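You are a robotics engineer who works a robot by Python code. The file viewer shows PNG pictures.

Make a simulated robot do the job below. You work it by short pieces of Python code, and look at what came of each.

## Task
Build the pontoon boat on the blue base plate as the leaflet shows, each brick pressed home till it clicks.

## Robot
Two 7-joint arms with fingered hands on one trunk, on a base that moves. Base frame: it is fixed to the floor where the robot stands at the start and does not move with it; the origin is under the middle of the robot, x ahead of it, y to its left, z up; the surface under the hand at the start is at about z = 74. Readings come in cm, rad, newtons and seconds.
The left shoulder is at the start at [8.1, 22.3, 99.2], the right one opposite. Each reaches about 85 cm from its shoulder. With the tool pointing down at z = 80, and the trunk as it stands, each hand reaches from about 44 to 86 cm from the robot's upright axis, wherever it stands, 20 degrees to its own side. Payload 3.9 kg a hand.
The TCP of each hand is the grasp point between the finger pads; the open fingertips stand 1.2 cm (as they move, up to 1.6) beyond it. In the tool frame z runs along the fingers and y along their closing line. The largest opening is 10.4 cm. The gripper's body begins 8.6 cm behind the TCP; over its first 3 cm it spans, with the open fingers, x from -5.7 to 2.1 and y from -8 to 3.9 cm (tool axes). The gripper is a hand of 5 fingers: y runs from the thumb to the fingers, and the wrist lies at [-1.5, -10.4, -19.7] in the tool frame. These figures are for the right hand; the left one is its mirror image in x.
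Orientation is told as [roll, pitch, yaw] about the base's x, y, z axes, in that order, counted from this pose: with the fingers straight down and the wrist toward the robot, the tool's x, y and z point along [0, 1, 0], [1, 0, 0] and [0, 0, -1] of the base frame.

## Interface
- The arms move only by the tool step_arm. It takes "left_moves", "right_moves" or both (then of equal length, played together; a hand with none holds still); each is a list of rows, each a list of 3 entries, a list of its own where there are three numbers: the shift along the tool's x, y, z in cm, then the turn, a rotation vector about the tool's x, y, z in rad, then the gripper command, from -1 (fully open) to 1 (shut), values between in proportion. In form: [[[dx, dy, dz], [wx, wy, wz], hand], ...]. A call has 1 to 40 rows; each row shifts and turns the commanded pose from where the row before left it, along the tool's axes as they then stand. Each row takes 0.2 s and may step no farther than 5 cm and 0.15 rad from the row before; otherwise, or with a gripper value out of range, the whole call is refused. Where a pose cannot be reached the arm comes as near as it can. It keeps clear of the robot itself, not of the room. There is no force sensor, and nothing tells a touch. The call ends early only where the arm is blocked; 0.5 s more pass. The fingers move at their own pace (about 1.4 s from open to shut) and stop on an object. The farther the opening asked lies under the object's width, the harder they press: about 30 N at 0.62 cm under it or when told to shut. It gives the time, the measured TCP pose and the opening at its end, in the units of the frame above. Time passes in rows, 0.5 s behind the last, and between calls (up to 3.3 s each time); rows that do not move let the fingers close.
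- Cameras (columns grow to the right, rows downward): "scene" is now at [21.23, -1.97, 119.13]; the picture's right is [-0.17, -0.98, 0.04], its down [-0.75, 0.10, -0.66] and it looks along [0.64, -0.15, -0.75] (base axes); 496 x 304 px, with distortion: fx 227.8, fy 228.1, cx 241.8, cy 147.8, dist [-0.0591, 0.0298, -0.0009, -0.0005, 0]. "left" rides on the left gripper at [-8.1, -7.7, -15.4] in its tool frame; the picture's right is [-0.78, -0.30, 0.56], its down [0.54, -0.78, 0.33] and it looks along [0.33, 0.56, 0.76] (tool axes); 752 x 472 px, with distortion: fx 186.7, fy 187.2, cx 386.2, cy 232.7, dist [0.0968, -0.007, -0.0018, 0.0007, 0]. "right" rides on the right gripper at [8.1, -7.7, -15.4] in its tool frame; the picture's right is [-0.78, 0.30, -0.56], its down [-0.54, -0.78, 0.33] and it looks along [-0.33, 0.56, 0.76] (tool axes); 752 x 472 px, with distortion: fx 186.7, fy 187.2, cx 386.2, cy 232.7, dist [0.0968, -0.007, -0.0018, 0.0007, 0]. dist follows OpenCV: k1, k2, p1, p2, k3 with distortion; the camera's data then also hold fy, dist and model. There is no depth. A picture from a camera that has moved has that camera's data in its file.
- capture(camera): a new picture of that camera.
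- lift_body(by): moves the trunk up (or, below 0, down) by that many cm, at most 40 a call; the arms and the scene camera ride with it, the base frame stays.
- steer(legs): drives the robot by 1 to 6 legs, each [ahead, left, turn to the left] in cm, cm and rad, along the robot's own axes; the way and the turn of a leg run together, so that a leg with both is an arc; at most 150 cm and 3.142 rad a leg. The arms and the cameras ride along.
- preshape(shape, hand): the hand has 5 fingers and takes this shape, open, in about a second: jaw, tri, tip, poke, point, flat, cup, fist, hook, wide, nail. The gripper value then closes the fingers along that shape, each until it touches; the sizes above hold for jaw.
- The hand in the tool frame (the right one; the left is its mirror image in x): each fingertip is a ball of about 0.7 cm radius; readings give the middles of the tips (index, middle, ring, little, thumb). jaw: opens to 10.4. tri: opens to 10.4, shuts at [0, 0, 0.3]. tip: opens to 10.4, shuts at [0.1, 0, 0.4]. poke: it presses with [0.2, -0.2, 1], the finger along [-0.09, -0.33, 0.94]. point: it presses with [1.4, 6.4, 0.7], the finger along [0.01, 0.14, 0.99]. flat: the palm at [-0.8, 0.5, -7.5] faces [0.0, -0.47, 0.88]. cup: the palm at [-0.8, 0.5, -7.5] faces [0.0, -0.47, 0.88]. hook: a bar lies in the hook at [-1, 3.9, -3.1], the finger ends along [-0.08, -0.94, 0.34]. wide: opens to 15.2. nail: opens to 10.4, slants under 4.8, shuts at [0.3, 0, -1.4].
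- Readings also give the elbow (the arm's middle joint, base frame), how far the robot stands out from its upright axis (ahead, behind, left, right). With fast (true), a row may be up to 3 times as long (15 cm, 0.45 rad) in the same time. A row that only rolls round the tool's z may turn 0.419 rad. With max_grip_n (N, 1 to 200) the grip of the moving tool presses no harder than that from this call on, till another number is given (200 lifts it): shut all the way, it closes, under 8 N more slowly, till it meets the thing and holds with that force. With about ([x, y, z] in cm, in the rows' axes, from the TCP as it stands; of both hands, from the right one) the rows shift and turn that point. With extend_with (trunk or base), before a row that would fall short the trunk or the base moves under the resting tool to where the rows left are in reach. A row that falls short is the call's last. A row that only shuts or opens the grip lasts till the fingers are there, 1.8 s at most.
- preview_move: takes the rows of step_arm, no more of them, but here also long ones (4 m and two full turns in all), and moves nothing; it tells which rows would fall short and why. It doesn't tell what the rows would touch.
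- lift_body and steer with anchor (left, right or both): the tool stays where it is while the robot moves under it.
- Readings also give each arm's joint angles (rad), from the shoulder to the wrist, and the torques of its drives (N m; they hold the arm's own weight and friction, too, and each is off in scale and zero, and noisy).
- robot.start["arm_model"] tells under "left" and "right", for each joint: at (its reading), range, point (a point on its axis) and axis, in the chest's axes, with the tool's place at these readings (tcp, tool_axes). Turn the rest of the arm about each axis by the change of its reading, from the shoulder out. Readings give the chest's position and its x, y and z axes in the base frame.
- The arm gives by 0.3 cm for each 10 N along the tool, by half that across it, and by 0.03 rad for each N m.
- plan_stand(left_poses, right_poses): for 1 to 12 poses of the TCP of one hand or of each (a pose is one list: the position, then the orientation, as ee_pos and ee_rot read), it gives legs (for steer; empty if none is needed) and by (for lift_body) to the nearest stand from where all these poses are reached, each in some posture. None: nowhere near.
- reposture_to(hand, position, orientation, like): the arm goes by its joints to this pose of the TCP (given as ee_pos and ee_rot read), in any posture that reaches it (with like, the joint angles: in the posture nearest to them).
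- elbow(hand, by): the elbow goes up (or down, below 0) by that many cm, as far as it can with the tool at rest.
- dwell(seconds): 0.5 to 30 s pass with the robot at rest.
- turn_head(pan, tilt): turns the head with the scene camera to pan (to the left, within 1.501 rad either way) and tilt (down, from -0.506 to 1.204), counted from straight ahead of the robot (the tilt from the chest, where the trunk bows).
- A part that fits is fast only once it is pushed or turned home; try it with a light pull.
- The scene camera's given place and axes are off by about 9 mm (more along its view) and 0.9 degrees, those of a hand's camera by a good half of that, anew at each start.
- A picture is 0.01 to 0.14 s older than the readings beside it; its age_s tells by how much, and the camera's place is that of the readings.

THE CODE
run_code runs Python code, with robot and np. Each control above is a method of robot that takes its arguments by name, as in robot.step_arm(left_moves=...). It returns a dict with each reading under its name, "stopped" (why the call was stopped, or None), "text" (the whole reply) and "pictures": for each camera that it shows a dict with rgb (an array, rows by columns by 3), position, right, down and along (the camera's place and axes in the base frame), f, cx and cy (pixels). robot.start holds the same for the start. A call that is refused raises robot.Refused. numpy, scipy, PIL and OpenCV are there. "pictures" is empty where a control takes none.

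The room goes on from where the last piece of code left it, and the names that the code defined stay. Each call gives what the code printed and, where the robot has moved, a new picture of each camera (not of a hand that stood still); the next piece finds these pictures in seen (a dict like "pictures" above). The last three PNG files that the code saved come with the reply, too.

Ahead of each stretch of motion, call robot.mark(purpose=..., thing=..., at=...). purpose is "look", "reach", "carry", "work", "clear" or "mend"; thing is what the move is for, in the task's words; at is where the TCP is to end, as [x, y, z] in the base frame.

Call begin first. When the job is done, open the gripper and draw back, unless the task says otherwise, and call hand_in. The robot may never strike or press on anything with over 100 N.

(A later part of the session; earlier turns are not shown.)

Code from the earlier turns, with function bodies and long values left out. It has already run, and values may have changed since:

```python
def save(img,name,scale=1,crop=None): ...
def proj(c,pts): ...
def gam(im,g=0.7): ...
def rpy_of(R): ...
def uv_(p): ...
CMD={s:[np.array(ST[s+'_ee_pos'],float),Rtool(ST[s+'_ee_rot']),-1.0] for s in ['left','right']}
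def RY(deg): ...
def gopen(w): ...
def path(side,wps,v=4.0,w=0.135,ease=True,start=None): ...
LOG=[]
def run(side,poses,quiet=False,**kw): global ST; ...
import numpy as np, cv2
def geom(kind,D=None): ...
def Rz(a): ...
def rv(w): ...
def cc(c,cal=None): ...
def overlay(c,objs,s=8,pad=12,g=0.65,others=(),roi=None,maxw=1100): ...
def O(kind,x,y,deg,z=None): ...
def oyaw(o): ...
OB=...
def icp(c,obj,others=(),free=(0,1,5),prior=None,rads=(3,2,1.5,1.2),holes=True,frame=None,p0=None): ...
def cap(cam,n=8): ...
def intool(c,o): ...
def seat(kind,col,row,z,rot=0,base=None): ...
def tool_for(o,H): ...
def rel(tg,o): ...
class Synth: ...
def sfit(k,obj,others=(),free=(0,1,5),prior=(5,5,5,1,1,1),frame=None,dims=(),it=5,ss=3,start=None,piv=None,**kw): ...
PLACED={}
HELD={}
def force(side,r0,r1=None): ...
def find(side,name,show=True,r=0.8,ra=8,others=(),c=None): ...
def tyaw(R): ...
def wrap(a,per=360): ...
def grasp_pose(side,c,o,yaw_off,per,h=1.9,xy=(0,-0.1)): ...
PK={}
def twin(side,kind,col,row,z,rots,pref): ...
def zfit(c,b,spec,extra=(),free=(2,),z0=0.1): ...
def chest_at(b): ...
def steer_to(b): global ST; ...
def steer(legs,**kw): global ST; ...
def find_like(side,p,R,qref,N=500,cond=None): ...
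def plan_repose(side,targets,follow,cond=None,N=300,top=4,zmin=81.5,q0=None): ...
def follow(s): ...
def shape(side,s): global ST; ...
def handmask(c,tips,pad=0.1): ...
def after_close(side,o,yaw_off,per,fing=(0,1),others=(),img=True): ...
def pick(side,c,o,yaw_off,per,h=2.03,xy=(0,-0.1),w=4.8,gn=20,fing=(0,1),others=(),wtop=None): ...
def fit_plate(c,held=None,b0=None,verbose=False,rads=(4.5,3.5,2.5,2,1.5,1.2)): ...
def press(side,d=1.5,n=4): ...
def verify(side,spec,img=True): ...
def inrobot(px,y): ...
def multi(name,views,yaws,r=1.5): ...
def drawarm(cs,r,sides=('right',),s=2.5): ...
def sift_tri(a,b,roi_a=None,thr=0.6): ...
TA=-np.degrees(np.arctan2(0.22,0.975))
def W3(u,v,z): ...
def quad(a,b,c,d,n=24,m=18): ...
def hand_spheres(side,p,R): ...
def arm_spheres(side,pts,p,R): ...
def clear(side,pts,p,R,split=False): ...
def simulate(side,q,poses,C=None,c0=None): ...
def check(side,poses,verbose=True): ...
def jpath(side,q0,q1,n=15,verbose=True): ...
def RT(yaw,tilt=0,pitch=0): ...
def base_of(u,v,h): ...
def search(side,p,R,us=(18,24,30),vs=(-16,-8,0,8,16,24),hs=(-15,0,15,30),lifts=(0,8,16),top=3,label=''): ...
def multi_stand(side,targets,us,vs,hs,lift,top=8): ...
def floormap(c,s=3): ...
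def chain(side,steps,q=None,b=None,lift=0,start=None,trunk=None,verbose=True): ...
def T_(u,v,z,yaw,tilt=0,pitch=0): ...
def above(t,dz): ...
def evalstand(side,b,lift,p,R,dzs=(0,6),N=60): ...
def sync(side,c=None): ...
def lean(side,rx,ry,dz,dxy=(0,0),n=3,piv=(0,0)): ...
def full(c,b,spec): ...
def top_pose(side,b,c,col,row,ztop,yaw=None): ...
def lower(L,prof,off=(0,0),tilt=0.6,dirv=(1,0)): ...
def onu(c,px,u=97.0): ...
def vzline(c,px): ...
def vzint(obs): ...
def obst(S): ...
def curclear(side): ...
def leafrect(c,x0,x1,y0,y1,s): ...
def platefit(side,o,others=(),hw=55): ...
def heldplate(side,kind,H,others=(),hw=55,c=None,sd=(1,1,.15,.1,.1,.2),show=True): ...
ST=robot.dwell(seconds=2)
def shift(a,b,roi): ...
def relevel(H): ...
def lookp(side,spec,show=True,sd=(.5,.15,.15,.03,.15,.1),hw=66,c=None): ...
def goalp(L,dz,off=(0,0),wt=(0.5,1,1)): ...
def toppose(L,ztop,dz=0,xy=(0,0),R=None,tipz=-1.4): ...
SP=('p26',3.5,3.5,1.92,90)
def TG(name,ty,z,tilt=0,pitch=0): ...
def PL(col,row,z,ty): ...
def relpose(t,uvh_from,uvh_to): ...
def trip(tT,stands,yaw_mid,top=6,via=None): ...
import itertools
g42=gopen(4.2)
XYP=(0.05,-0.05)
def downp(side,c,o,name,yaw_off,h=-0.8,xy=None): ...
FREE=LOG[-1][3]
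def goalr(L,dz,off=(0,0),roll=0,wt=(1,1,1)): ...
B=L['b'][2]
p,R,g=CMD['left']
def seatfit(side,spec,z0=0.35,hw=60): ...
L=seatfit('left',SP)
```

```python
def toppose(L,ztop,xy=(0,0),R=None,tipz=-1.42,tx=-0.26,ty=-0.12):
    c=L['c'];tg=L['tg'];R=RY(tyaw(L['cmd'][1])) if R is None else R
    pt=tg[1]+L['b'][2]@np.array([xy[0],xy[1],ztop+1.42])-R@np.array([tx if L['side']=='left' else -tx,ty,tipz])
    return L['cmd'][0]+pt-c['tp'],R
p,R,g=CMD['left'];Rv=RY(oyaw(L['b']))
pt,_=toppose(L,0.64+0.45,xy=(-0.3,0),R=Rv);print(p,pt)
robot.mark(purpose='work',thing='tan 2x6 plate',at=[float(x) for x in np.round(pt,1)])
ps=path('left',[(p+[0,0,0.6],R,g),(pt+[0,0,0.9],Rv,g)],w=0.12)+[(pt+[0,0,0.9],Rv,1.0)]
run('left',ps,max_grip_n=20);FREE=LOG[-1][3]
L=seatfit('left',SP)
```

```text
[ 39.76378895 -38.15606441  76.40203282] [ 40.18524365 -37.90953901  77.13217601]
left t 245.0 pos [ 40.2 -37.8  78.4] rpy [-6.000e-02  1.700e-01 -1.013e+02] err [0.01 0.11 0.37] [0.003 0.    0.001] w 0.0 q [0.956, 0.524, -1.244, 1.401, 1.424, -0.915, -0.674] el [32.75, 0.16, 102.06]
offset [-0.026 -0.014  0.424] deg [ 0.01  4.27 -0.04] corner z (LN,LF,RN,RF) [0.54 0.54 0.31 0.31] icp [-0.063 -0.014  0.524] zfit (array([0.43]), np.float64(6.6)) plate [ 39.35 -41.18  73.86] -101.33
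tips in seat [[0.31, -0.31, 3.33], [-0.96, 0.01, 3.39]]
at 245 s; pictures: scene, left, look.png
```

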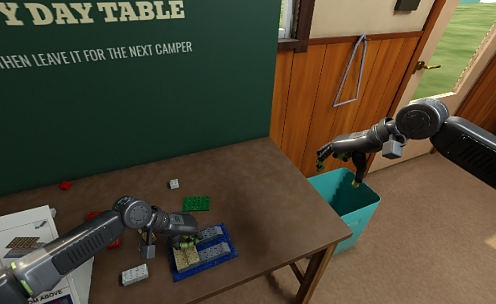

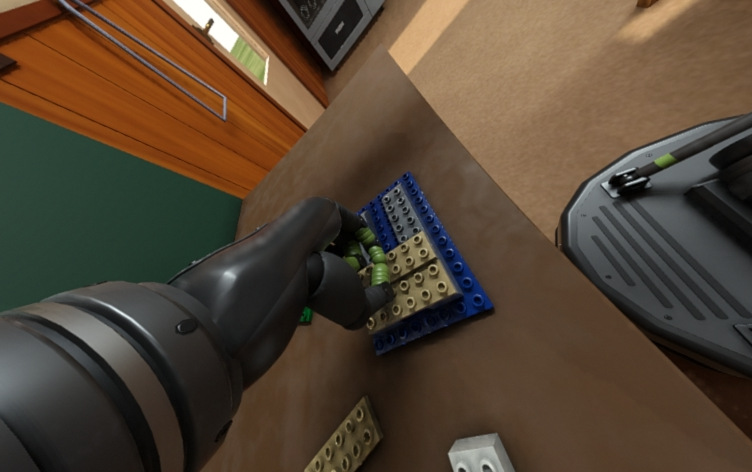

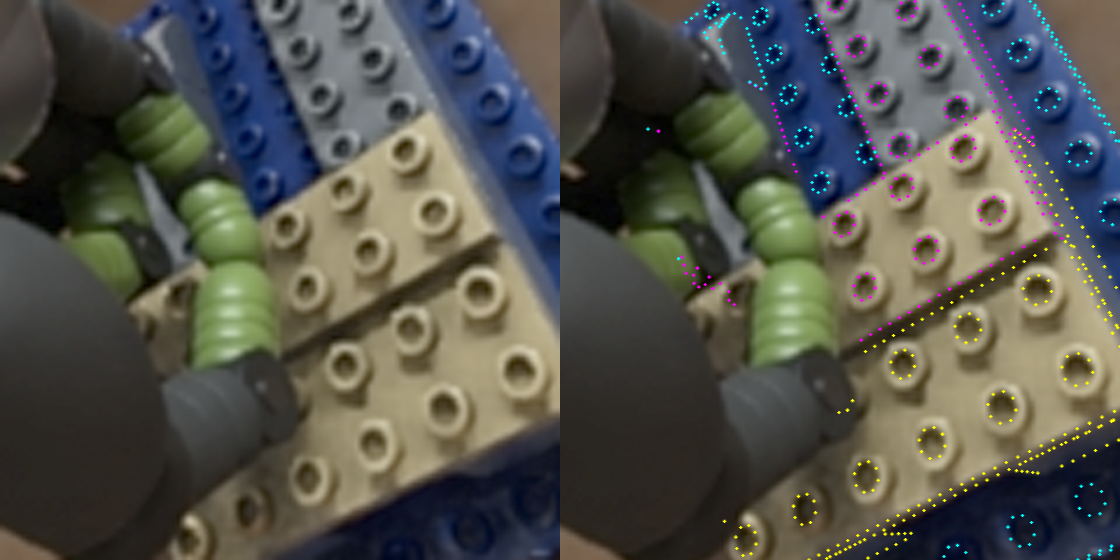

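```python
p,R,g=CMD['left'];B=L['b'][2];p1=p+B@[0.0,0.15,0]
run('left',[(p1+B@[x,0,-z],R,1) for z,x in ((0.6,0),(1.0,0.02),(1.35,0.08),(1.65,0.14))],max_grip_n=20)
print(force('left',FREE)[0]);L=seatfit('left',SP)
```

```text
left t 246.3 pos [ 40.47 -37.93  77.17] rpy [   0.     -0.11 -101.01] err [0.17 0.15 0.79] [-0.002  0.     0.006] w 0.0 q [0.941, 0.503, -1.243, 1.354, 1.428, -0.897, -0.71] el [32.3, -0.41, 101.76]
[-0.  -2.6 -7.3]
offset [-0.035 -0.063  0.357] deg [-1.14  0.08 -0.48] corner z (LN,LF,RN,RF) [0.45 0.26 0.45 0.26] icp [-0.101  0.009  0.512] zfit (array([0.306]), np.float64(5.9)) plate [ 39.3  -41.12  73.9 ] -101.41
tips in seat [[0.14, 0.01, 2.13], [-0.78, 0.25, 2.29]]
at 246 s; pictures: scene, left, look.png
```

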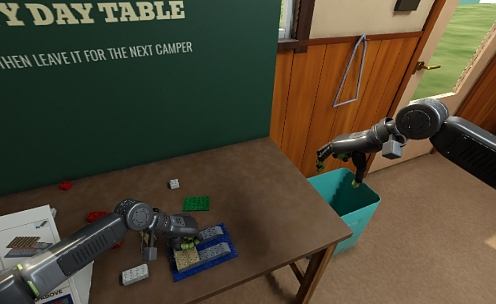

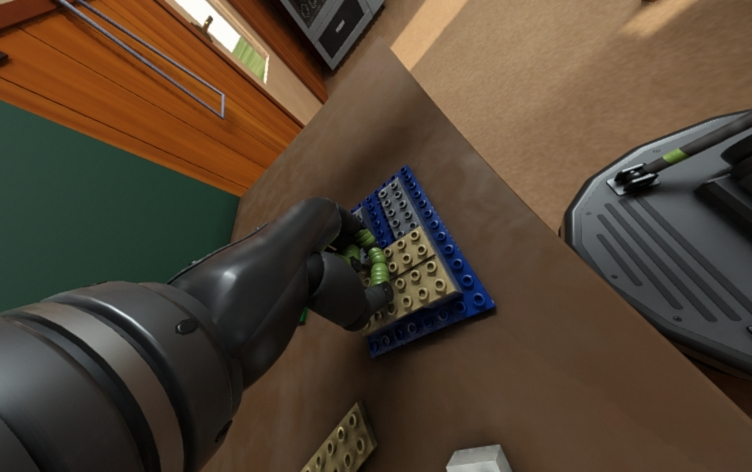

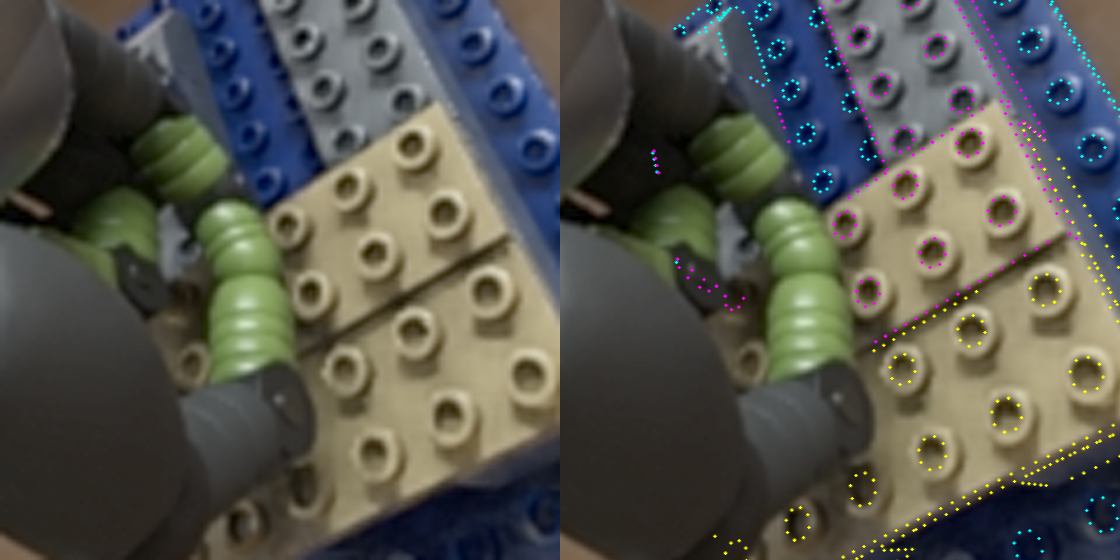

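```python
p,R,g=CMD['left']
run('left',[(p+B@[-0.1*min(z,1),0,-z],R,1) for z in (0.5,1.0,1.5,1.95)],max_grip_n=20)
c,b,z=verify('left',SP);full(c,b,SP)
```

```text
left t 247.7 pos [ 40.51 -38.02  76.6 ] rpy [   0.8    -0.46 -101.18] err [ 0.19 -0.04  2.17] [-0.011 -0.012  0.003] w 0.0 q [0.929, 0.49, -1.237, 1.33, 1.426, -0.883, -0.733] el [31.96, -0.61, 101.19]
F [  1.2  -8.1 -32.6] z (array([-0.017]), np.float64(5.6)) z,tilt (array([ 0.011,  0.006, -0.005]), np.float64(5.6)) in hand [-0.46  0.04  0.28] tips [[-0.44, 0.17, -1.56], [0.89, -0.27, -5.76], [-0.3, -0.84, -1.73]] plate [ 39.33 -41.29  73.84] -101.41
  free fit [ 0.009 -0.003  0.001] [ 0.28 -0.44 -0.03] corner z (LN,LF,RN,RF) [-0.03  0.01 -0.01  0.04] cost 1.168
at 248 s; pictures: scene, left, look.png
```

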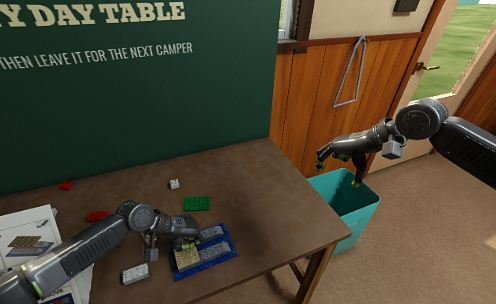

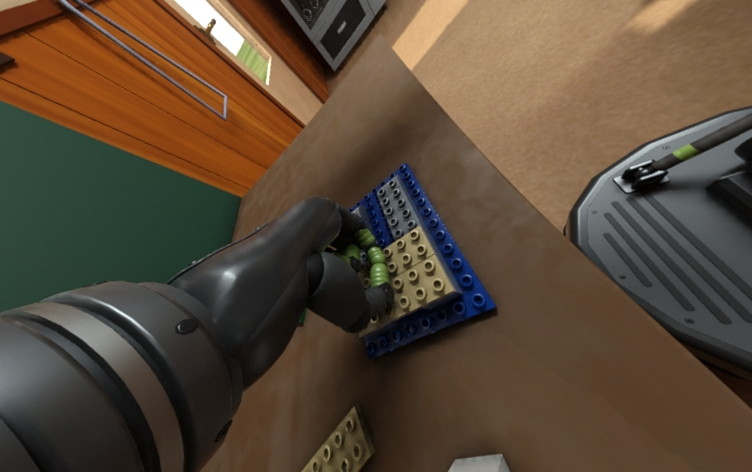

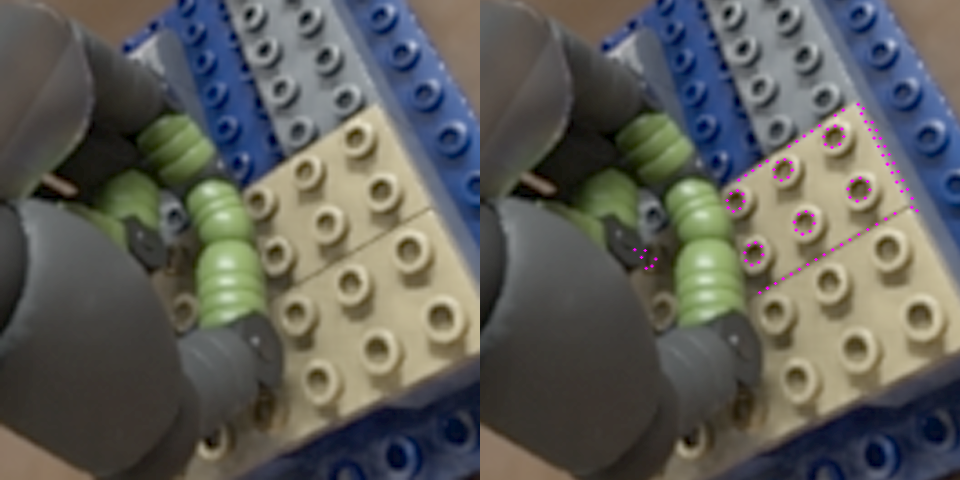

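```python
PLACED['t2']=SP;OB.pop('t2')
for n in ['gA','gB','gC','gD','s1','s2']: OB.pop(n,None)
p,R,g=CMD['left']
out=[('up',[(p+[0,0,7],R),T_(48,-26,96,-60),T_(52,-10,107,-25)])]
print(uv_(OB['t3'][1]))
def trip(tT,stands,yaw_mid,top=6,back=6):
    res=[];u,v=uv_(tT[0])
    for s in stands:
        mid=(W3(u-back,v-5,104),RY(TA+yaw_mid))
        st=out+[('base',s),('in',[mid,above(tT,14),above(tT,5),tT])]
        w,q=chain('left',st,verbose=False,start=(p,R,0))
        w2,q2=chain('left',[('x',[above(tT,0.1)])],q=q,b=base_of(*s),start=tT+(0,),verbose=False)
        if w[2]<0.02: res.append((min(w[0]/10,w[3]),s,np.round(w,2),np.round(q,2),round(w2[0],1)))
    res.sort(key=lambda r:-r[0])
    for r_ in res[:top]: print(r_[1:])
trip(TG('t3',-3.3,73.3),itertools.product((20,24,28),(0,5,10,15),(-10,-20,-30)),-15,top=8,back=4)
```

```text
[81.145  37.2655]
((20, 10, -30), array([ 4.21, 10.29,  0.  ,  0.42]), array([ 0.76,  1.38, -1.47,  1.56,  0.46, -0.51,  1.46]), np.float64(4.2))
((24, 10, -20), array([ 4.  , 10.29,  0.  ,  0.43]), array([ 0.7 ,  1.22, -1.29,  1.6 ,  0.5 , -0.64,  1.24]), np.float64(4.0))
((24, 0, -30), array([ 4.14, 10.29,  0.  ,  0.34]), array([ 1.18,  1.56, -2.1 ,  1.55,  0.14, -0.27,  1.82]), np.float64(4.2))
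((28, 10, -10), array([ 3.28, 10.29,  0.  ,  0.4 ]), array([ 0.71,  1.06, -1.23,  1.62,  0.5 , -0.74,  1.08]), np.float64(4.0))
((28, 5, -20), array([4.13, 9.34, 0.  , 0.33]), array([ 0.74,  1.38, -1.48,  1.69,  0.37, -0.52,  1.43]), np.float64(4.2))
((24, 5, -30), array([ 4.96, 10.29,  0.  ,  0.32]), array([ 0.96,  1.51, -1.83,  1.64,  0.22, -0.41,  1.74]), np.float64(5.0))
((20, 5, -30), array([ 3.13, 10.29,  0.  ,  0.42]), array([ 0.82,  1.44, -1.6 ,  1.49,  0.48, -0.37,  1.46]), np.float64(3.2))
((24, 10, -30), array([ 4.63, 10.29,  0.  ,  0.3 ]), array([ 0.82,  1.45, -1.63,  1.71,  0.28, -0.56,  1.68]), np.float64(5.8))
at 248 s; pictures: none, as the robot has not moved
```

```python
robot.mark(purpose='clear',thing='tan 2x6 plate',at=[float(x) for x in np.round(p+[0,0,7],1)])
ps=path('left',[(p+[0,0,3.2],R,1),(p+[0,0,7],R,0.8),T_(48,-26,96,-60)+(g42,),T_(52,-10,107,-25)+(g42,)])
check('left',ps);ok=run('left',ps,max_grip_n=5)
tT=TG('t3',-3.3,73.3)
robot.mark(purpose='reach',thing='tan 2x6 plate',at=[float(x) for x in np.round(tT[0],1)])
steer([steer_to(base_of(22.5,6,-30))]);sync('left')
u,v=uv_(tT[0]);mid=(W3(u-4,v-5,104),RY(TA-15))
ps=path('left',[mid+(g42,),above(tT,14)+(g42,)])
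o_=check('left',ps+path('left',[tT+(0,)],start=ps[-1]))
if o_[:len(ps),:2].min()>3: run('left',ps)
curclear('left')
o_=check('left',path('left',[tT+(0,)]))
```

```text
clear arm 8.3 hand 11.2 | end arm 23.6 hand 11.2 | ikerr 0.000 margin 0.57 q end [ 1.34  1.   -1.    1.93  1.18 -1.43  0.62] elbow z 116
left t 251.3 pos [ 48.53 -21.28 107.32] rpy [ -0.23   0.   -37.93] err [-0.02 -0.07  0.32] [-0.003  0.002 -0.004] w 4.18 q [1.318, 1.004, -0.97, 1.951, 1.178, -1.436, 0.62] el [32.73, 13.23, 115.36]
steer stopped: None base [23.57  0.95] -42.8 uv [22.8  6.1]
left t 254.2 pos [ 76.29 -14.55 107.25] rpy [ -0.17   0.06 -56.09] err [-0.07  0.02  0.25] [-0.001  0.003 -0.003] w 4.18 q [1.318, 1.004, -0.97, 1.951, 1.178, -1.436, 0.62] el [71.99, 22.93, 115.1]
right t 254.2 pos [ 34.35 -56.24 102.15] rpy [-0.23  0.17 -4.81] err [-0.08  0.18  1.84] [ 0.001  0.005 -0.002] w 7.51 q [1.084, 1.276, -0.876, 1.789, 1.607, -1.162, -0.227] el [-3.97, -46.27, 114.97]
clear arm 4.8 hand 10.3 | end arm 4.8 hand 10.3 | ikerr 0.000 margin 0.34 q end [ 0.88  1.49 -1.72  1.63  0.28 -0.43  1.67] elbow z 116
left t 257.4 pos [87.37 18.66 87.59] rpy [  0.     0.   -16.16] err [-0.03  0.16  0.29] [ 0.     0.    -0.002] w 4.18 q [0.97, 1.763, -1.459, 1.89, 0.864, -0.607, 1.077] el [59.6, 42.3, 121.93]
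now clear arm 9.5 hand 10.4
clear arm 4.7 hand 10.3 | end arm 4.7 hand 10.3 | ikerr 0.000 margin 0.65 q end [ 0.86  1.49 -1.69  1.62  0.3  -0.43  1.66] elbow z 116
at 257 s; pictures: scene, right, left
```

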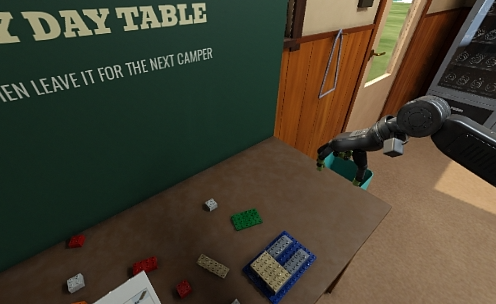

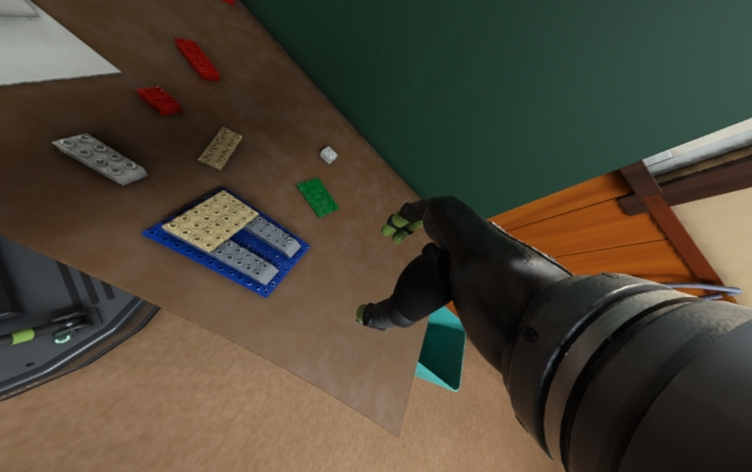

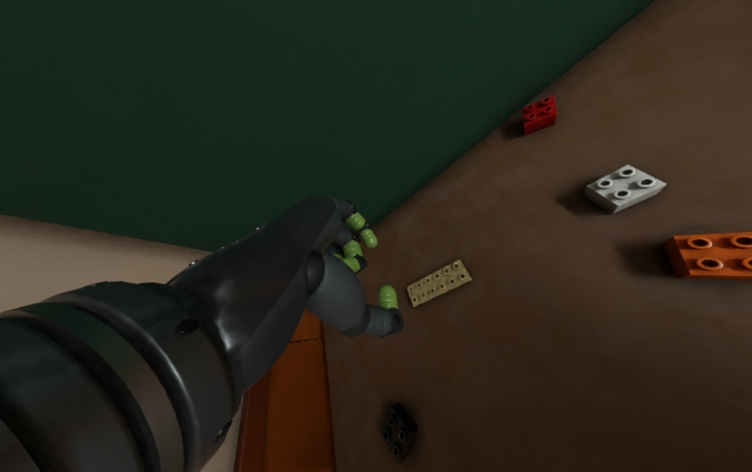

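```python
c,o=find('left','t3',r=1.2,show=False)
for n in ('r2','w2','bk'):
    try: find('left',n,r=1.0,c=c,show=(n=='r2'))
    except Exception as e: print(n,e)
pg,Rg=grasp_pose('left',c,o,-90,180,h=3.2,xy=XYP)
run('left',path('left',[(pg,Rg,g42)]))
curclear('left');FREE=LOG[-1][3]
c,o=find('left','t3',r=0.6,show=False);print(np.round(intool(c,o)[0],2),c['tp'],c['tips'][[0,4]].tolist())
o_=check('left',path('left',[(pg-[0,0,4],Rg,0)]))
```

```text
t3 [87.28 18.16 73.96] 73.3 med 3.1 rms 0.44
r2 [94.46 -8.38 73.96] 46.8 med 1.9 rms 0.35
w2 [81.64 -2.57 73.96] -15.7 med 3.2 rms 0.23
bk [78.01 33.66 73.95] 20.3 med 0.7 rms 0.28
left t 259.2 pos [87.3  18.03 76.89] rpy [  0.     0.17 -16.67] err [-0.02  0.02  0.09] [ 0.001  0.003 -0.002] w 4.18 q [0.874, 1.559, -1.625, 1.709, 0.447, -0.463, 1.489] el [63.64, 39.08, 117.41]
now clear arm 5.2 hand 10.3
t3 [87.25 18.23 73.96] 73.4 med 3.1 rms 0.39
[ 0.21 -0.06  3.05] [87.25154243 18.00319494 77.00290429] [[-0.09, 2.86, -1.28], [-0.11, -2.75, -1.57]]
clear arm 4.4 hand 10.3 | end arm 4.4 hand 10.3 | ikerr 0.000 margin 0.90 q end [ 0.83  1.47 -1.66  1.62  0.28 -0.43  1.66] elbow z 115
at 259 s; pictures: scene, left, find.png
```

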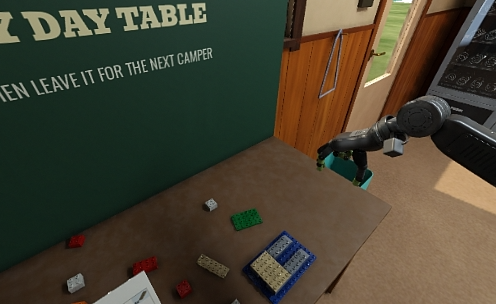

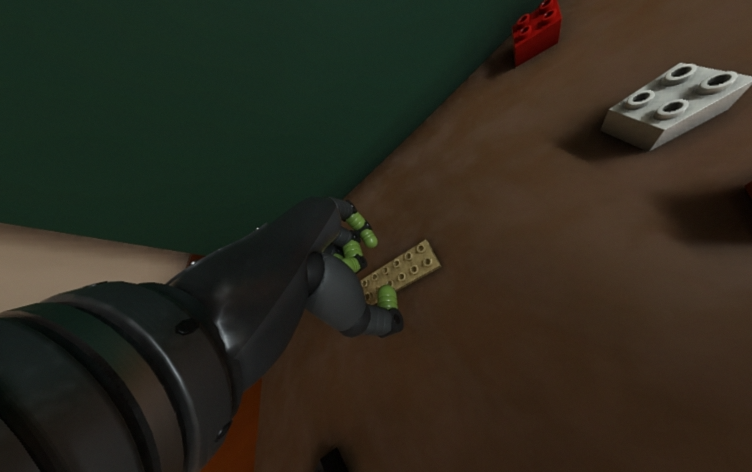

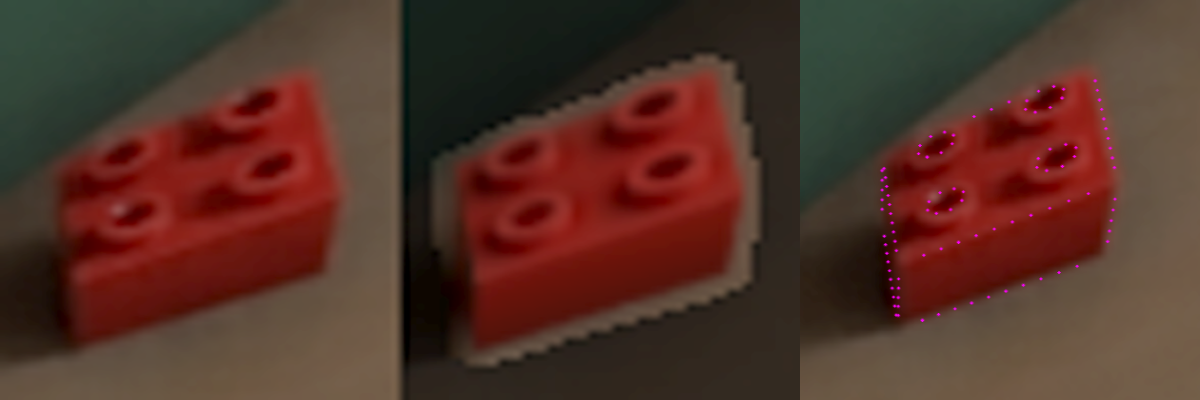

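```python
c,o,F=downp('left',c,o,'t3',-90,h=-0.88)
curclear('left')
```

```text
left t 260.5 pos [87.31 18.17 73.37] rpy [  0.06  -0.11 -16.67] err [-0.04 -0.01  0.5 ] [ 0.    -0.002 -0.004] w 4.19 q [0.806, 1.478, -1.639, 1.613, 0.283, -0.419, 1.66] el [64.87, 37.69, 115.88]
[[-0.25, 2.75, -1.36], [-0.11, -2.75, -1.57]] 4.19 [-1.9  1.  -2. ]
t3 [87.33 18.16 73.95] 73.3 med 3.0 rms 0.43
[ 0.07 -0.14 -0.57] [87.44806252 18.05222067 73.38732726]
now clear arm 4.5 hand 10.3
at 261 s; pictures: scene, left
```

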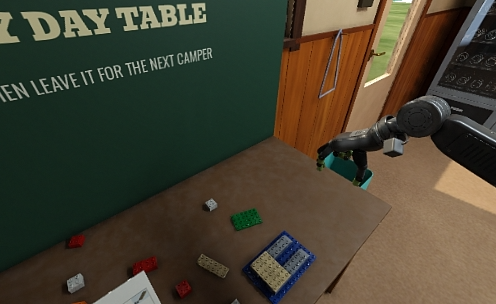

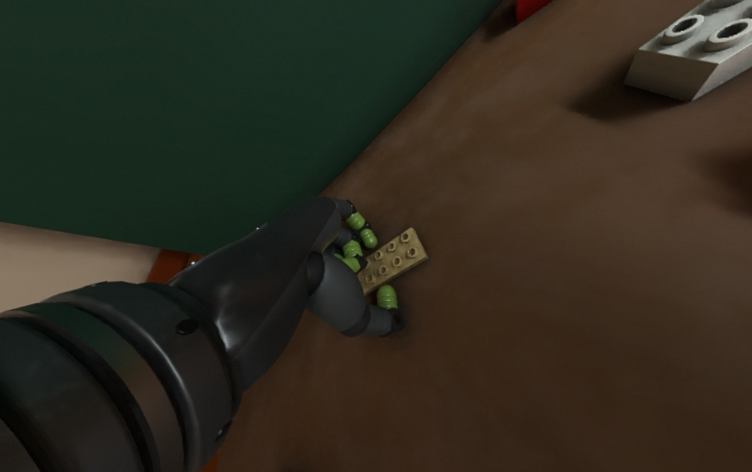

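```python
SP=('p26',5.5,3.5,1.92,90)
def shutlift(side,c,o,dz=0.14):
    p,R,g=CMD[side];p=p-[0,0,dz];H0=intool(c,o)
    run(side,[(p,R,g),(p,R,1.0)],max_grip_n=5)
    print(np.array(ST[side+'_fingertips'])[[0,4]].tolist())
    robot.mark(purpose='carry',thing='tan 2x6 plate',at=[float(x) for x in np.round(seat(*SP)[1],1)])
    run(side,[(p+[0,0,z],R,1) for z in (0.6,1.4,2.2,3.0)],max_grip_n=5)
    print(np.array(ST[side+'_fingertips'])[[0,4]].tolist())
    c,o3,Hn=heldplate(side,'p26',(H0[0]*[1,1,0]+[0,-0.05,-0.35],H0[1]))
    HELD[side]=Hn;PK[side]=dict(H=Hn,tips=c['tips'],c=c,kind='p26',fing=[0]);return Hn
Hn=shutlift('left',c,o)
SP=twin('left','p26',5.5,3.5,1.92,(90,-90),-100);print(SP)
tp=tool_for(seat(*SP),relevel(Hn));tp=(tp[0],RY(tyaw(tp[1])))
cur=(CMD['left'][0],CMD['left'][1])
steps=[('up',[above(cur,12),T_(78,30,101,-20),T_(74,14,107.5,-55)]),('base',(-1,-24,-12)),('down',[T_(48,-20,96,-70),above(tp,7),above(tp,2.5)])]
print(chain('left',steps))
```

```text
left t 261.6 pos [87.55 18.13 73.34] rpy [  0.06  -0.11 -16.56] err [ 0.2  -0.05  0.61] [ 0.    -0.002 -0.002] w 2.87 q [0.806, 1.477, -1.637, 1.609, 0.284, -0.419, 1.66] el [64.78, 37.27, 115.22]
[[-0.3, 2.04, -1.37], [-0.21, -2.25, -1.45]]
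left t 262.9 pos [87.27 18.13 75.99] rpy [ -0.06   0.06 -16.79] err [-0.08 -0.05  0.26] [-0.001  0.001 -0.006] w 2.56 q [0.843, 1.539, -1.618, 1.686, 0.403, -0.45, 1.532] el [63.75, 38.39, 116.9]
[[-0.3, 1.96, -1.32], [-0.23, -2.2, -1.34]]
in hand [ 0.11 -0.18 -0.38] normal(tool) [-5.  -2.7] long axis [ 0.996  0.009 -0.088] [86.98 18.36 76.46] med 3.5 tips in plate [[-0.31, -2.18, 0.87], [-0.28, 1.97, 1.08]]
('p26', 5.5, 3.5, 1.92, 90)
up 13 arm 5.6 hand 10.3 err 0.000 margin 0.38/0.40 [ 1.18  1.43 -0.83  2.11  1.53 -1.25  0.24] elz 118
base (-1, -24, -12) clear 5.7 tcp uv [45. -1.] 108 yaw -37
down 13 arm 9.9 hand 9.6 err 0.000 margin 0.41/0.83 [ 0.95  0.43 -1.21  1.36  1.34 -0.95 -0.61] elz 101
([np.float64(5.639162286678274), np.float64(9.564184345313901), np.float64(2.8463805763787926e-07), np.float64(0.38427214745863614)], array([ 0.9507771 ,  0.42721966, -1.20549256,  1.35877143,  1.34368736,
       -0.95140786, -0.61113482]))
at 263 s; pictures: scene, left, held.png
```

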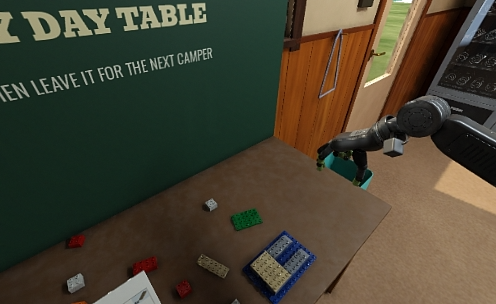

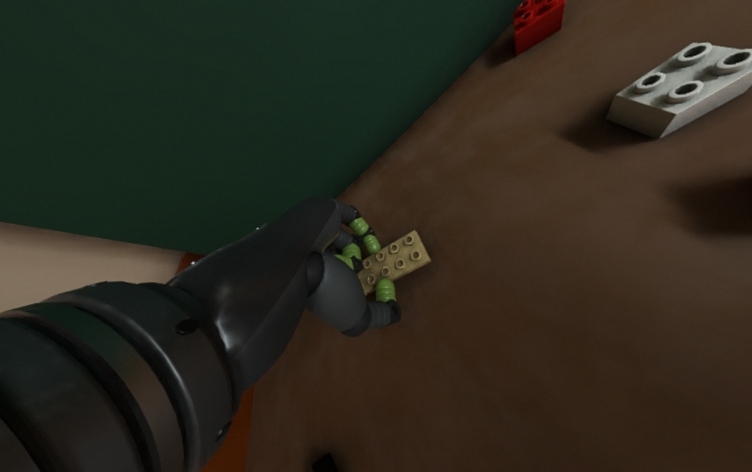

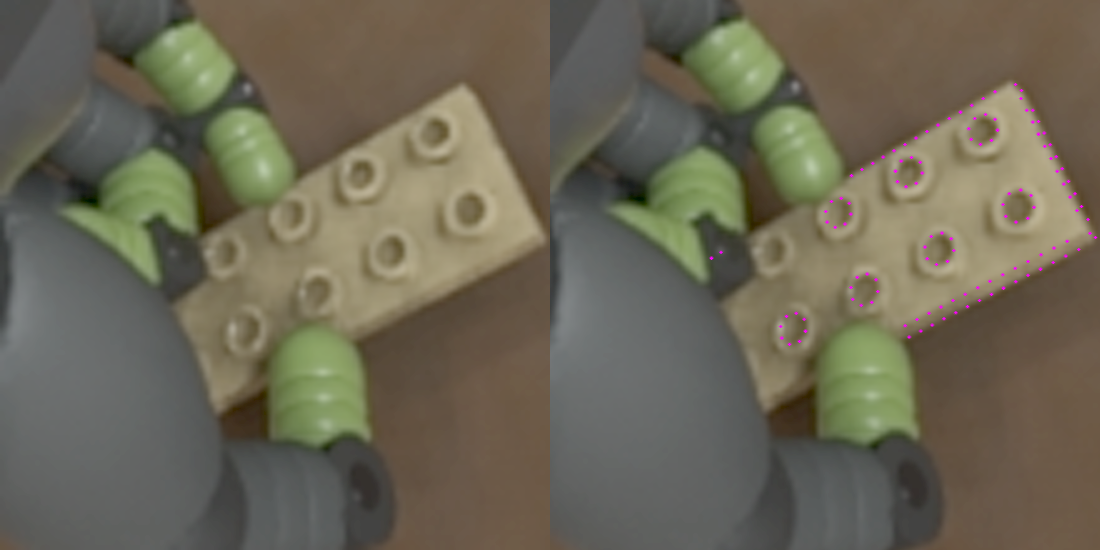

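```python
ok=run('left',path('left',[(p_,R_,1.0) for p_,R_ in steps[0][1]],v=3.5,w=0.12),max_grip_n=5)
assert ok and ST['left_grip_width']>2.2
steer([steer_to(base_of(-1,-25,-12))]);sync('left')
c,o3,Hn=heldplate('left','p26',Hn,show=False);HELD['left']=Hn
def rolled(spec,roll,dz=0,off=(0,0)):
    s=seat(*spec);B=OB['base'][2];return (s[0],s[1]+B@[off[0],off[1],dz],rv(B[:,1]*np.radians(roll))@s[2])
tp=tool_for(rolled(SP,6.5,2.0,(0.1,0)),Hn);print(np.round(np.degrees(rpy_of(tp[1])),1))
ps=path('left',[(p_,R_,1.0) for p_,R_ in [T_(48,-20,96,-68,-3,2),above(tp,5),above(tp,-0.3)]],v=3.5,w=0.11)
o_=check('left',ps)
if o_[:,:2].min()>3:
    run('left',ps,max_grip_n=5);L=lookp('left',SP)
```

```text
left t 266.8 pos [ 75.23  -2.67 107.82] rpy [ 6.000e-02  1.100e-01 -6.772e+01] err [-0.07 -0.04  0.32] [ 0.002 -0.    -0.   ] w 2.55 q [1.251, 1.445, -0.93, 2.11, 1.539, -1.22, 0.241] el [66.49, 35.91, 118.81]
steer stopped: None base [ -6.95 -24.06] -24.8 uv [ -1.5 -25. ]
left t 269.8 pos [ 43.68 -11.6  107.77] rpy [  0.06   0.11 -49.56] err [ 0.33 -0.11  0.27] [0.002 0.001 0.003] w 2.55 q [1.251, 1.445, -0.93, 2.11, 1.539, -1.222, 0.241] el [23.25, 22.51, 118.64]
right t 269.8 pos [ 21.3  -75.17 102.47] rpy [-0.29  0.   13.12] err [0.21 0.1  2.16] [-0.     0.002 -0.003] w 7.51 q [1.084, 1.276, -0.876, 1.787, 1.607, -1.164, -0.227] el [-18.1, -77.53, 115.19]
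in hand [ 0.2 -0.1 -0.3] normal(tool) [-12.   -2.8] long axis [ 0.978  0.012 -0.21 ] [ 43.67 -11.52 108.2 ] med 5.8 tips in plate [[-0.25, -2.11, 1.0], [-0.23, 2.04, 1.21]]
[ -12.     9.3 -100.7]
clear arm 10.5 hand 10.2 | end arm 10.5 hand 19.8 | ikerr 0.000 margin 0.42 q end [ 1.05  0.32 -1.27  1.1   1.51 -1.14 -0.63] elbow z 103
left t 273.8 pos [ 39.03 -41.37  78.2 ] rpy [ -12.03    9.22 -100.61] err [-0.02  0.02  0.24] [-0.001  0.001  0.002] w 2.55 q [1.044, 0.323, -1.269, 1.11, 1.506, -1.14, -0.625] el [32.47, -8.38, 103.66]
offset [0.202 0.017 2.023] deg [ 0.2   6.87 -0.27] los [0.3  0.32] | in hand [ 0.23 -0.11 -0.27] [-12.2  -2.2] med 5.5 icp [ 0.2  -0.02  2.06] | plate [ 39.2  -41.17  73.88] -101.39 4.0 | tips in plate [[-0.25, -2.12, 1.06], [-0.18, 2.07, 1.38]]
at 274 s; pictures: scene, right, left, look.png
```

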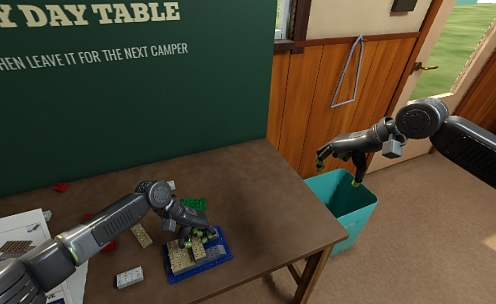

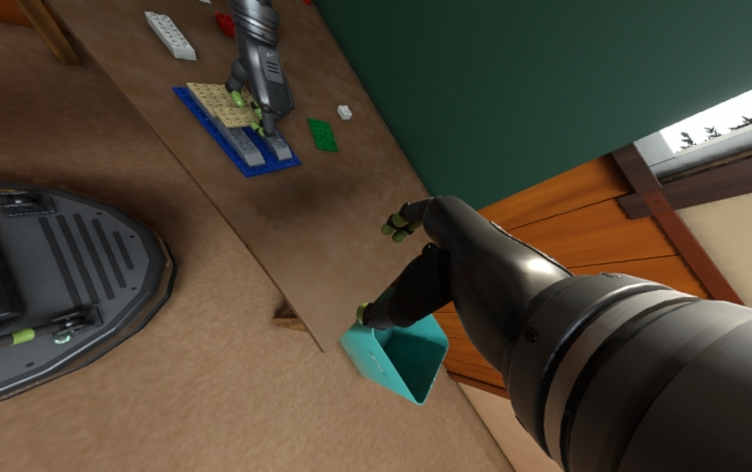

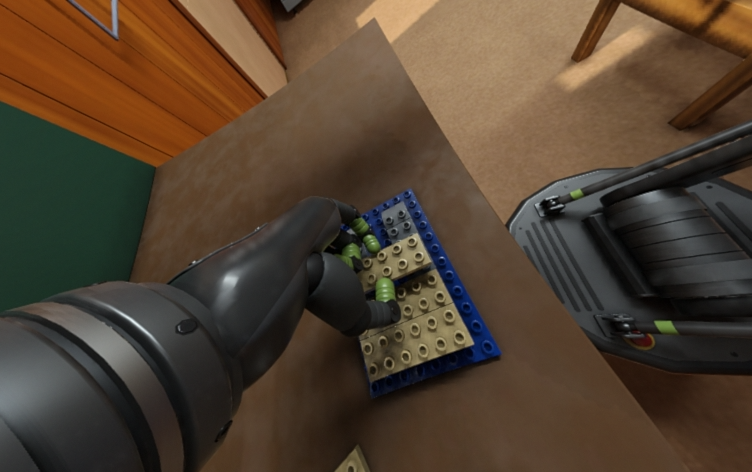

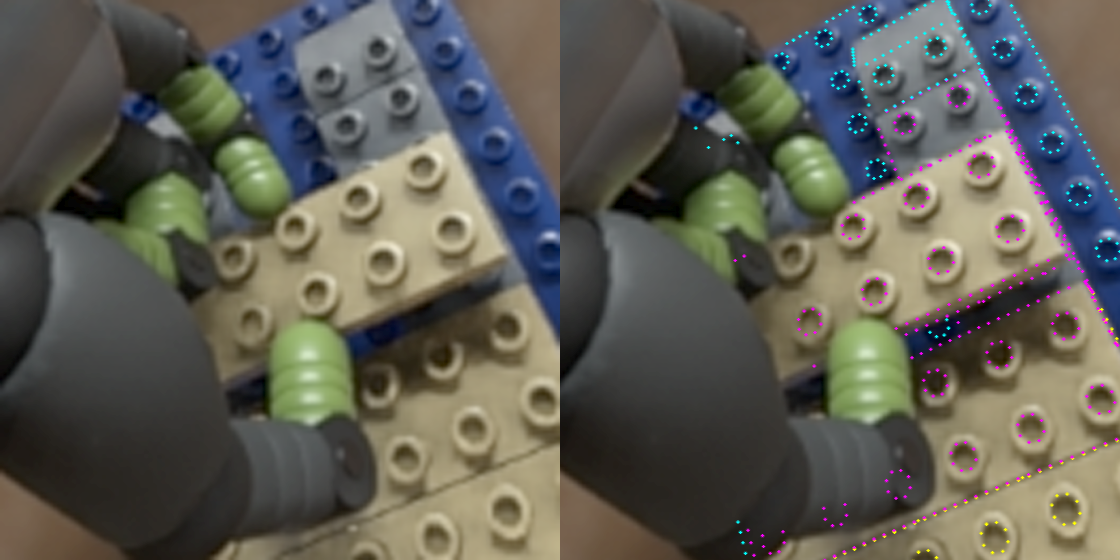

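```python
FREE=LOG[-1][3]
run('left',[goalr(L,z,(x,0),6.8,wt=(0,0.5,1))+(1.0,) for z,x in ((1.4,.1),(0.95,.06),(0.75,.05))],max_grip_n=5)
print(force('left',FREE)[0])
L=lookp('left',SP)
```

```text
left t 274.8 pos [ 38.98 -41.31  76.85] rpy [ -12.03    9.22 -100.61] err [-0.06  0.02  0.17] [-0.002 -0.    -0.003] w 2.55 q [1.025, 0.312, -1.269, 1.08, 1.503, -1.124, -0.651] el [32.53, -8.7, 102.73]
[-0.3 -1.5 -1.9]
offset [ 0.076 -0.014  0.805] deg [1.42 6.77 0.67] los [0.29 0.32] | in hand [ 0.24 -0.14 -0.31] [-13.4  -2.4] med 5.1 icp [ 0.09 -0.03  0.78] | plate [ 39.38 -41.19  73.85] -101.34 3.9 | tips in plate [[-0.17, -2.23, 1.06], [-0.27, 1.97, 1.24]]
at 275 s; pictures: scene, left, look.png
```

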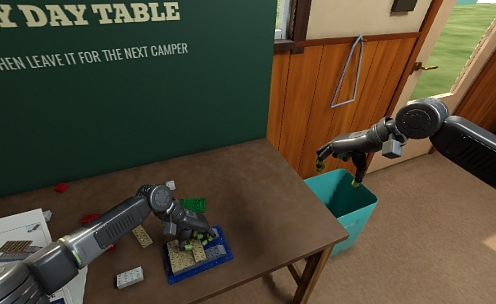

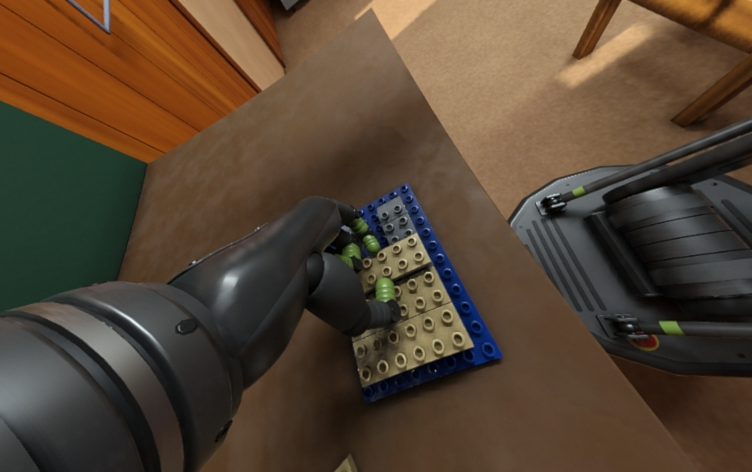

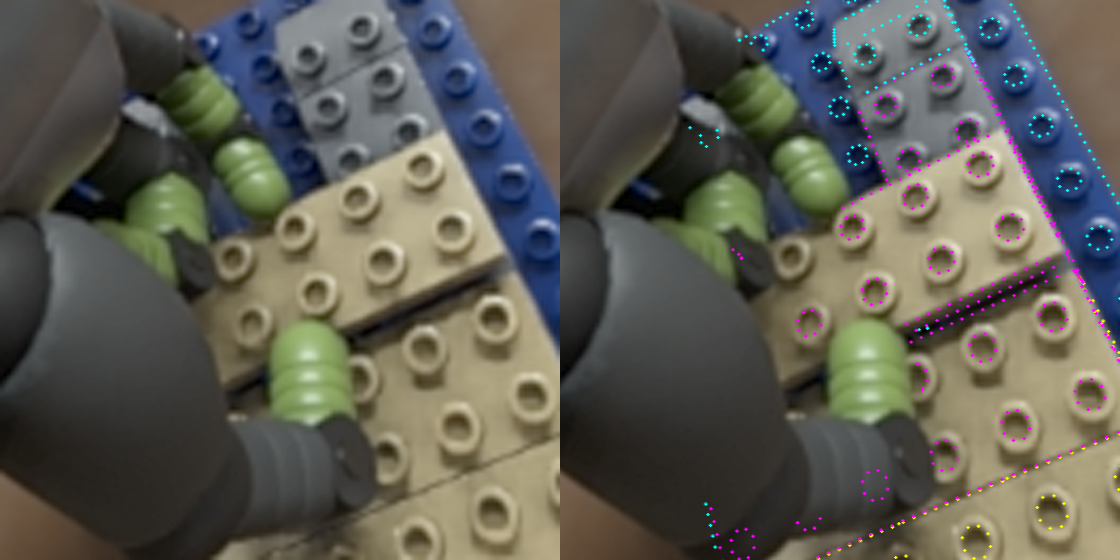

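```python
p,R,g=CMD['left'];B=L['b'][2]
run('left',[(p+B@[-0.05,0.01,-0.18],Rz(np.radians(-0.4))@R,1.0)],max_grip_n=5)
print(force('left',FREE)[0])
L=lookp('left',SP)
```

```text
left t 275.3 pos [ 39.01 -41.21  76.76] rpy [ -12.03    9.22 -100.61] err [-0.05  0.07  0.26] [-0.002 -0.     0.004] w 2.55 q [1.023, 0.312, -1.269, 1.077, 1.503, -1.122, -0.654] el [32.07, -8.59, 102.91]
[-0.4 -1.7 -2. ]
offset [ 0.017 -0.023  0.644] deg [0.73 7.3  0.56] los [0.29 0.32] | in hand [ 0.23 -0.15 -0.31] [-12.7  -1.9] med 4.7 icp [ 0.03 -0.04  0.65] | plate [ 39.22 -41.08  73.89] -101.31 3.9 | tips in plate [[-0.17, -2.23, 1.08], [-0.27, 1.97, 1.23]]
at 275 s; pictures: scene, look.png
```

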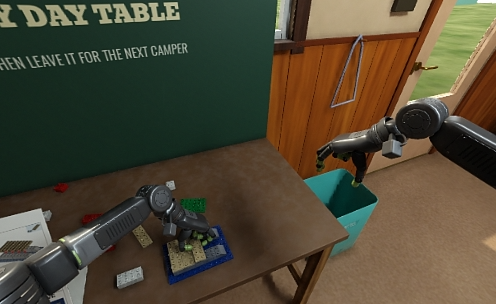

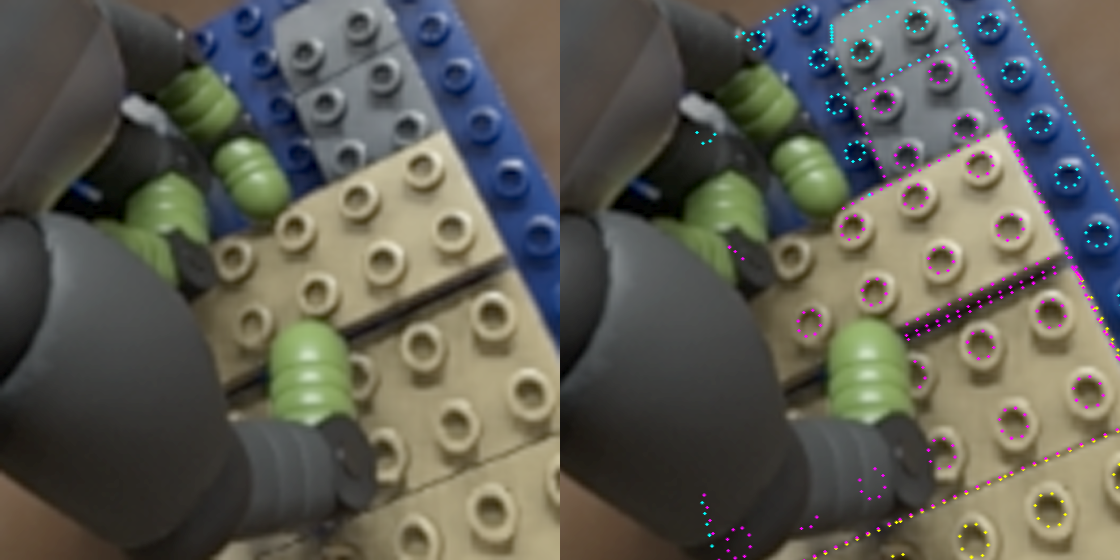

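```python
p,R,g=CMD['left'];g=gopen(3.5);Rv=RY(oyaw(L['b']))
pt,_=toppose(L,0.64+0.45,xy=(-0.25,0.1),R=Rv)
run('left',[(p,R,g)],max_grip_n=5)
robot.mark(purpose='work',thing='tan 2x6 plate',at=[float(x) for x in np.round(pt,1)])
ps=path('left',[(p+[0,0,0.6],R,g),(pt+[0,0,0.9],Rv,g)],w=0.12)+[(pt+[0,0,0.9],Rv,1.0)]
run('left',ps,max_grip_n=20);FREE=LOG[-1][3]
L=seatfit('left',SP)
```

```text
left t 276.7 pos [ 39.   -41.22  76.77] rpy [ -12.09    9.34 -100.78] err [-0.06  0.06  0.27] [-0.     0.     0.001] w 3.4 q [1.023, 0.311, -1.269, 1.079, 1.503, -1.122, -0.654] el [32.07, -8.59, 102.91]
left t 279.8 pos [ 39.75 -41.25  78.45] rpy [-2.9000e-01  6.0000e-02 -1.0141e+02] err [-0.02 -0.09  0.33] [ 0.002  0.005 -0.002] w 0.0 q [0.955, 0.459, -1.23, 1.339, 1.405, -0.927, -0.675] el [32.34, -3.37, 102.0]
offset [0.03  0.043 0.402] deg [0.91 6.33 0.3 ] corner z (LN,LF,RN,RF) [0.5  0.65 0.15 0.3 ] icp [0.069 0.101 0.362] zfit (array([0.434]), np.float64(7.2)) plate [ 39.25 -41.24  73.83] -101.28
tips in seat [[0.4, -0.05, 3.28], [-0.84, 0.16, 3.28]]
at 280 s; pictures: scene, left, look.png
```

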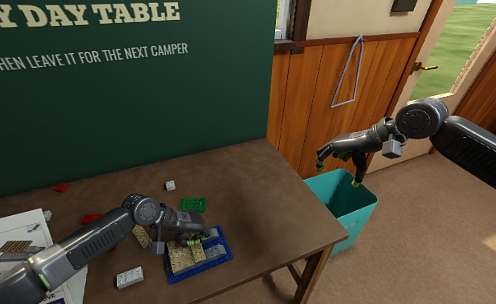

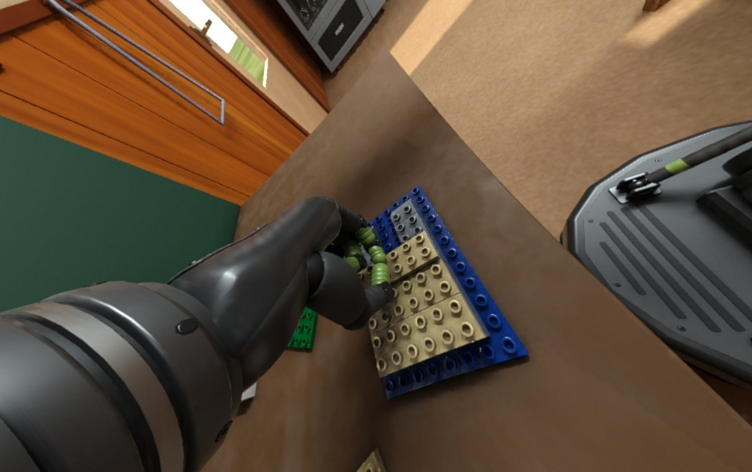

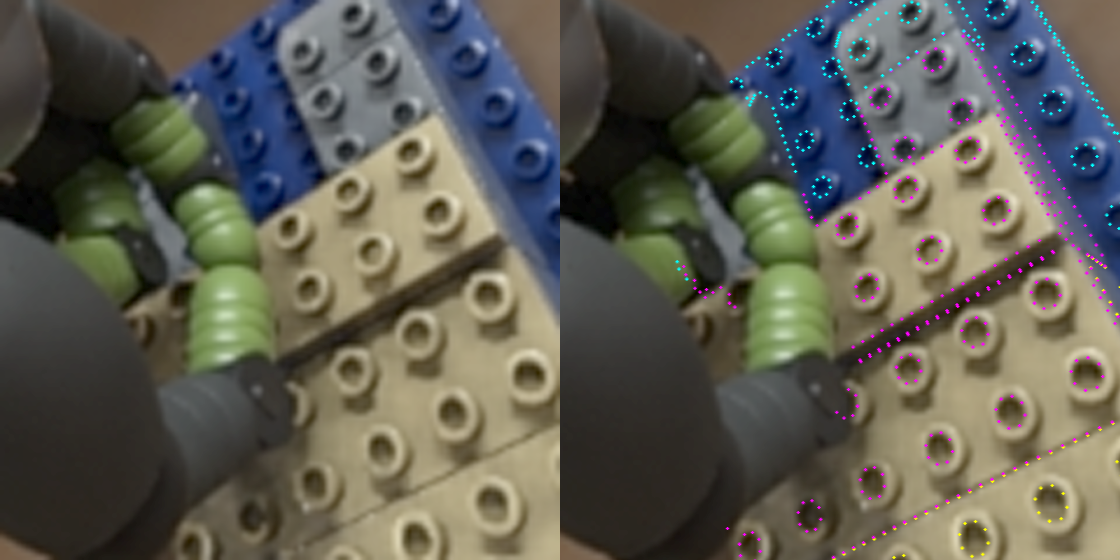

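```python
p,R,g=CMD['left'];B=L['b'][2];p1=p+B@[-0.05,0.0,0]
run('left',[(p1+B@[x,0,-z],R,1) for z,x in ((0.55,0),(0.95,0.02),(1.3,0.08),(1.6,0.14))],max_grip_n=20)
print(force('left',FREE)[0]);L=seatfit('left',SP)
```

```text
left t 281.2 pos [ 39.83 -41.28  77.15] rpy [  -0.11   -0.11 -101.24] err [ 0.08 -0.03  0.63] [-0.002  0.002  0.001] w 0.0 q [0.935, 0.447, -1.229, 1.307, 1.405, -0.908, -0.705] el [31.81, -3.55, 101.36]
[-0.4 -2.2 -7.3]
offset [-0.112 -0.056  0.47 ] deg [-0.03  0.5   0.12] corner z (LN,LF,RN,RF) [0.49 0.48 0.46 0.45] icp [-0.048 -0.013  0.42 ] zfit (array([0.304]), np.float64(5.7)) plate [ 39.34 -41.19  73.82] -101.3
tips in seat [[0.15, -0.11, 2.15], [-0.88, 0.14, 2.44]]
at 281 s; pictures: scene, left, look.png
```

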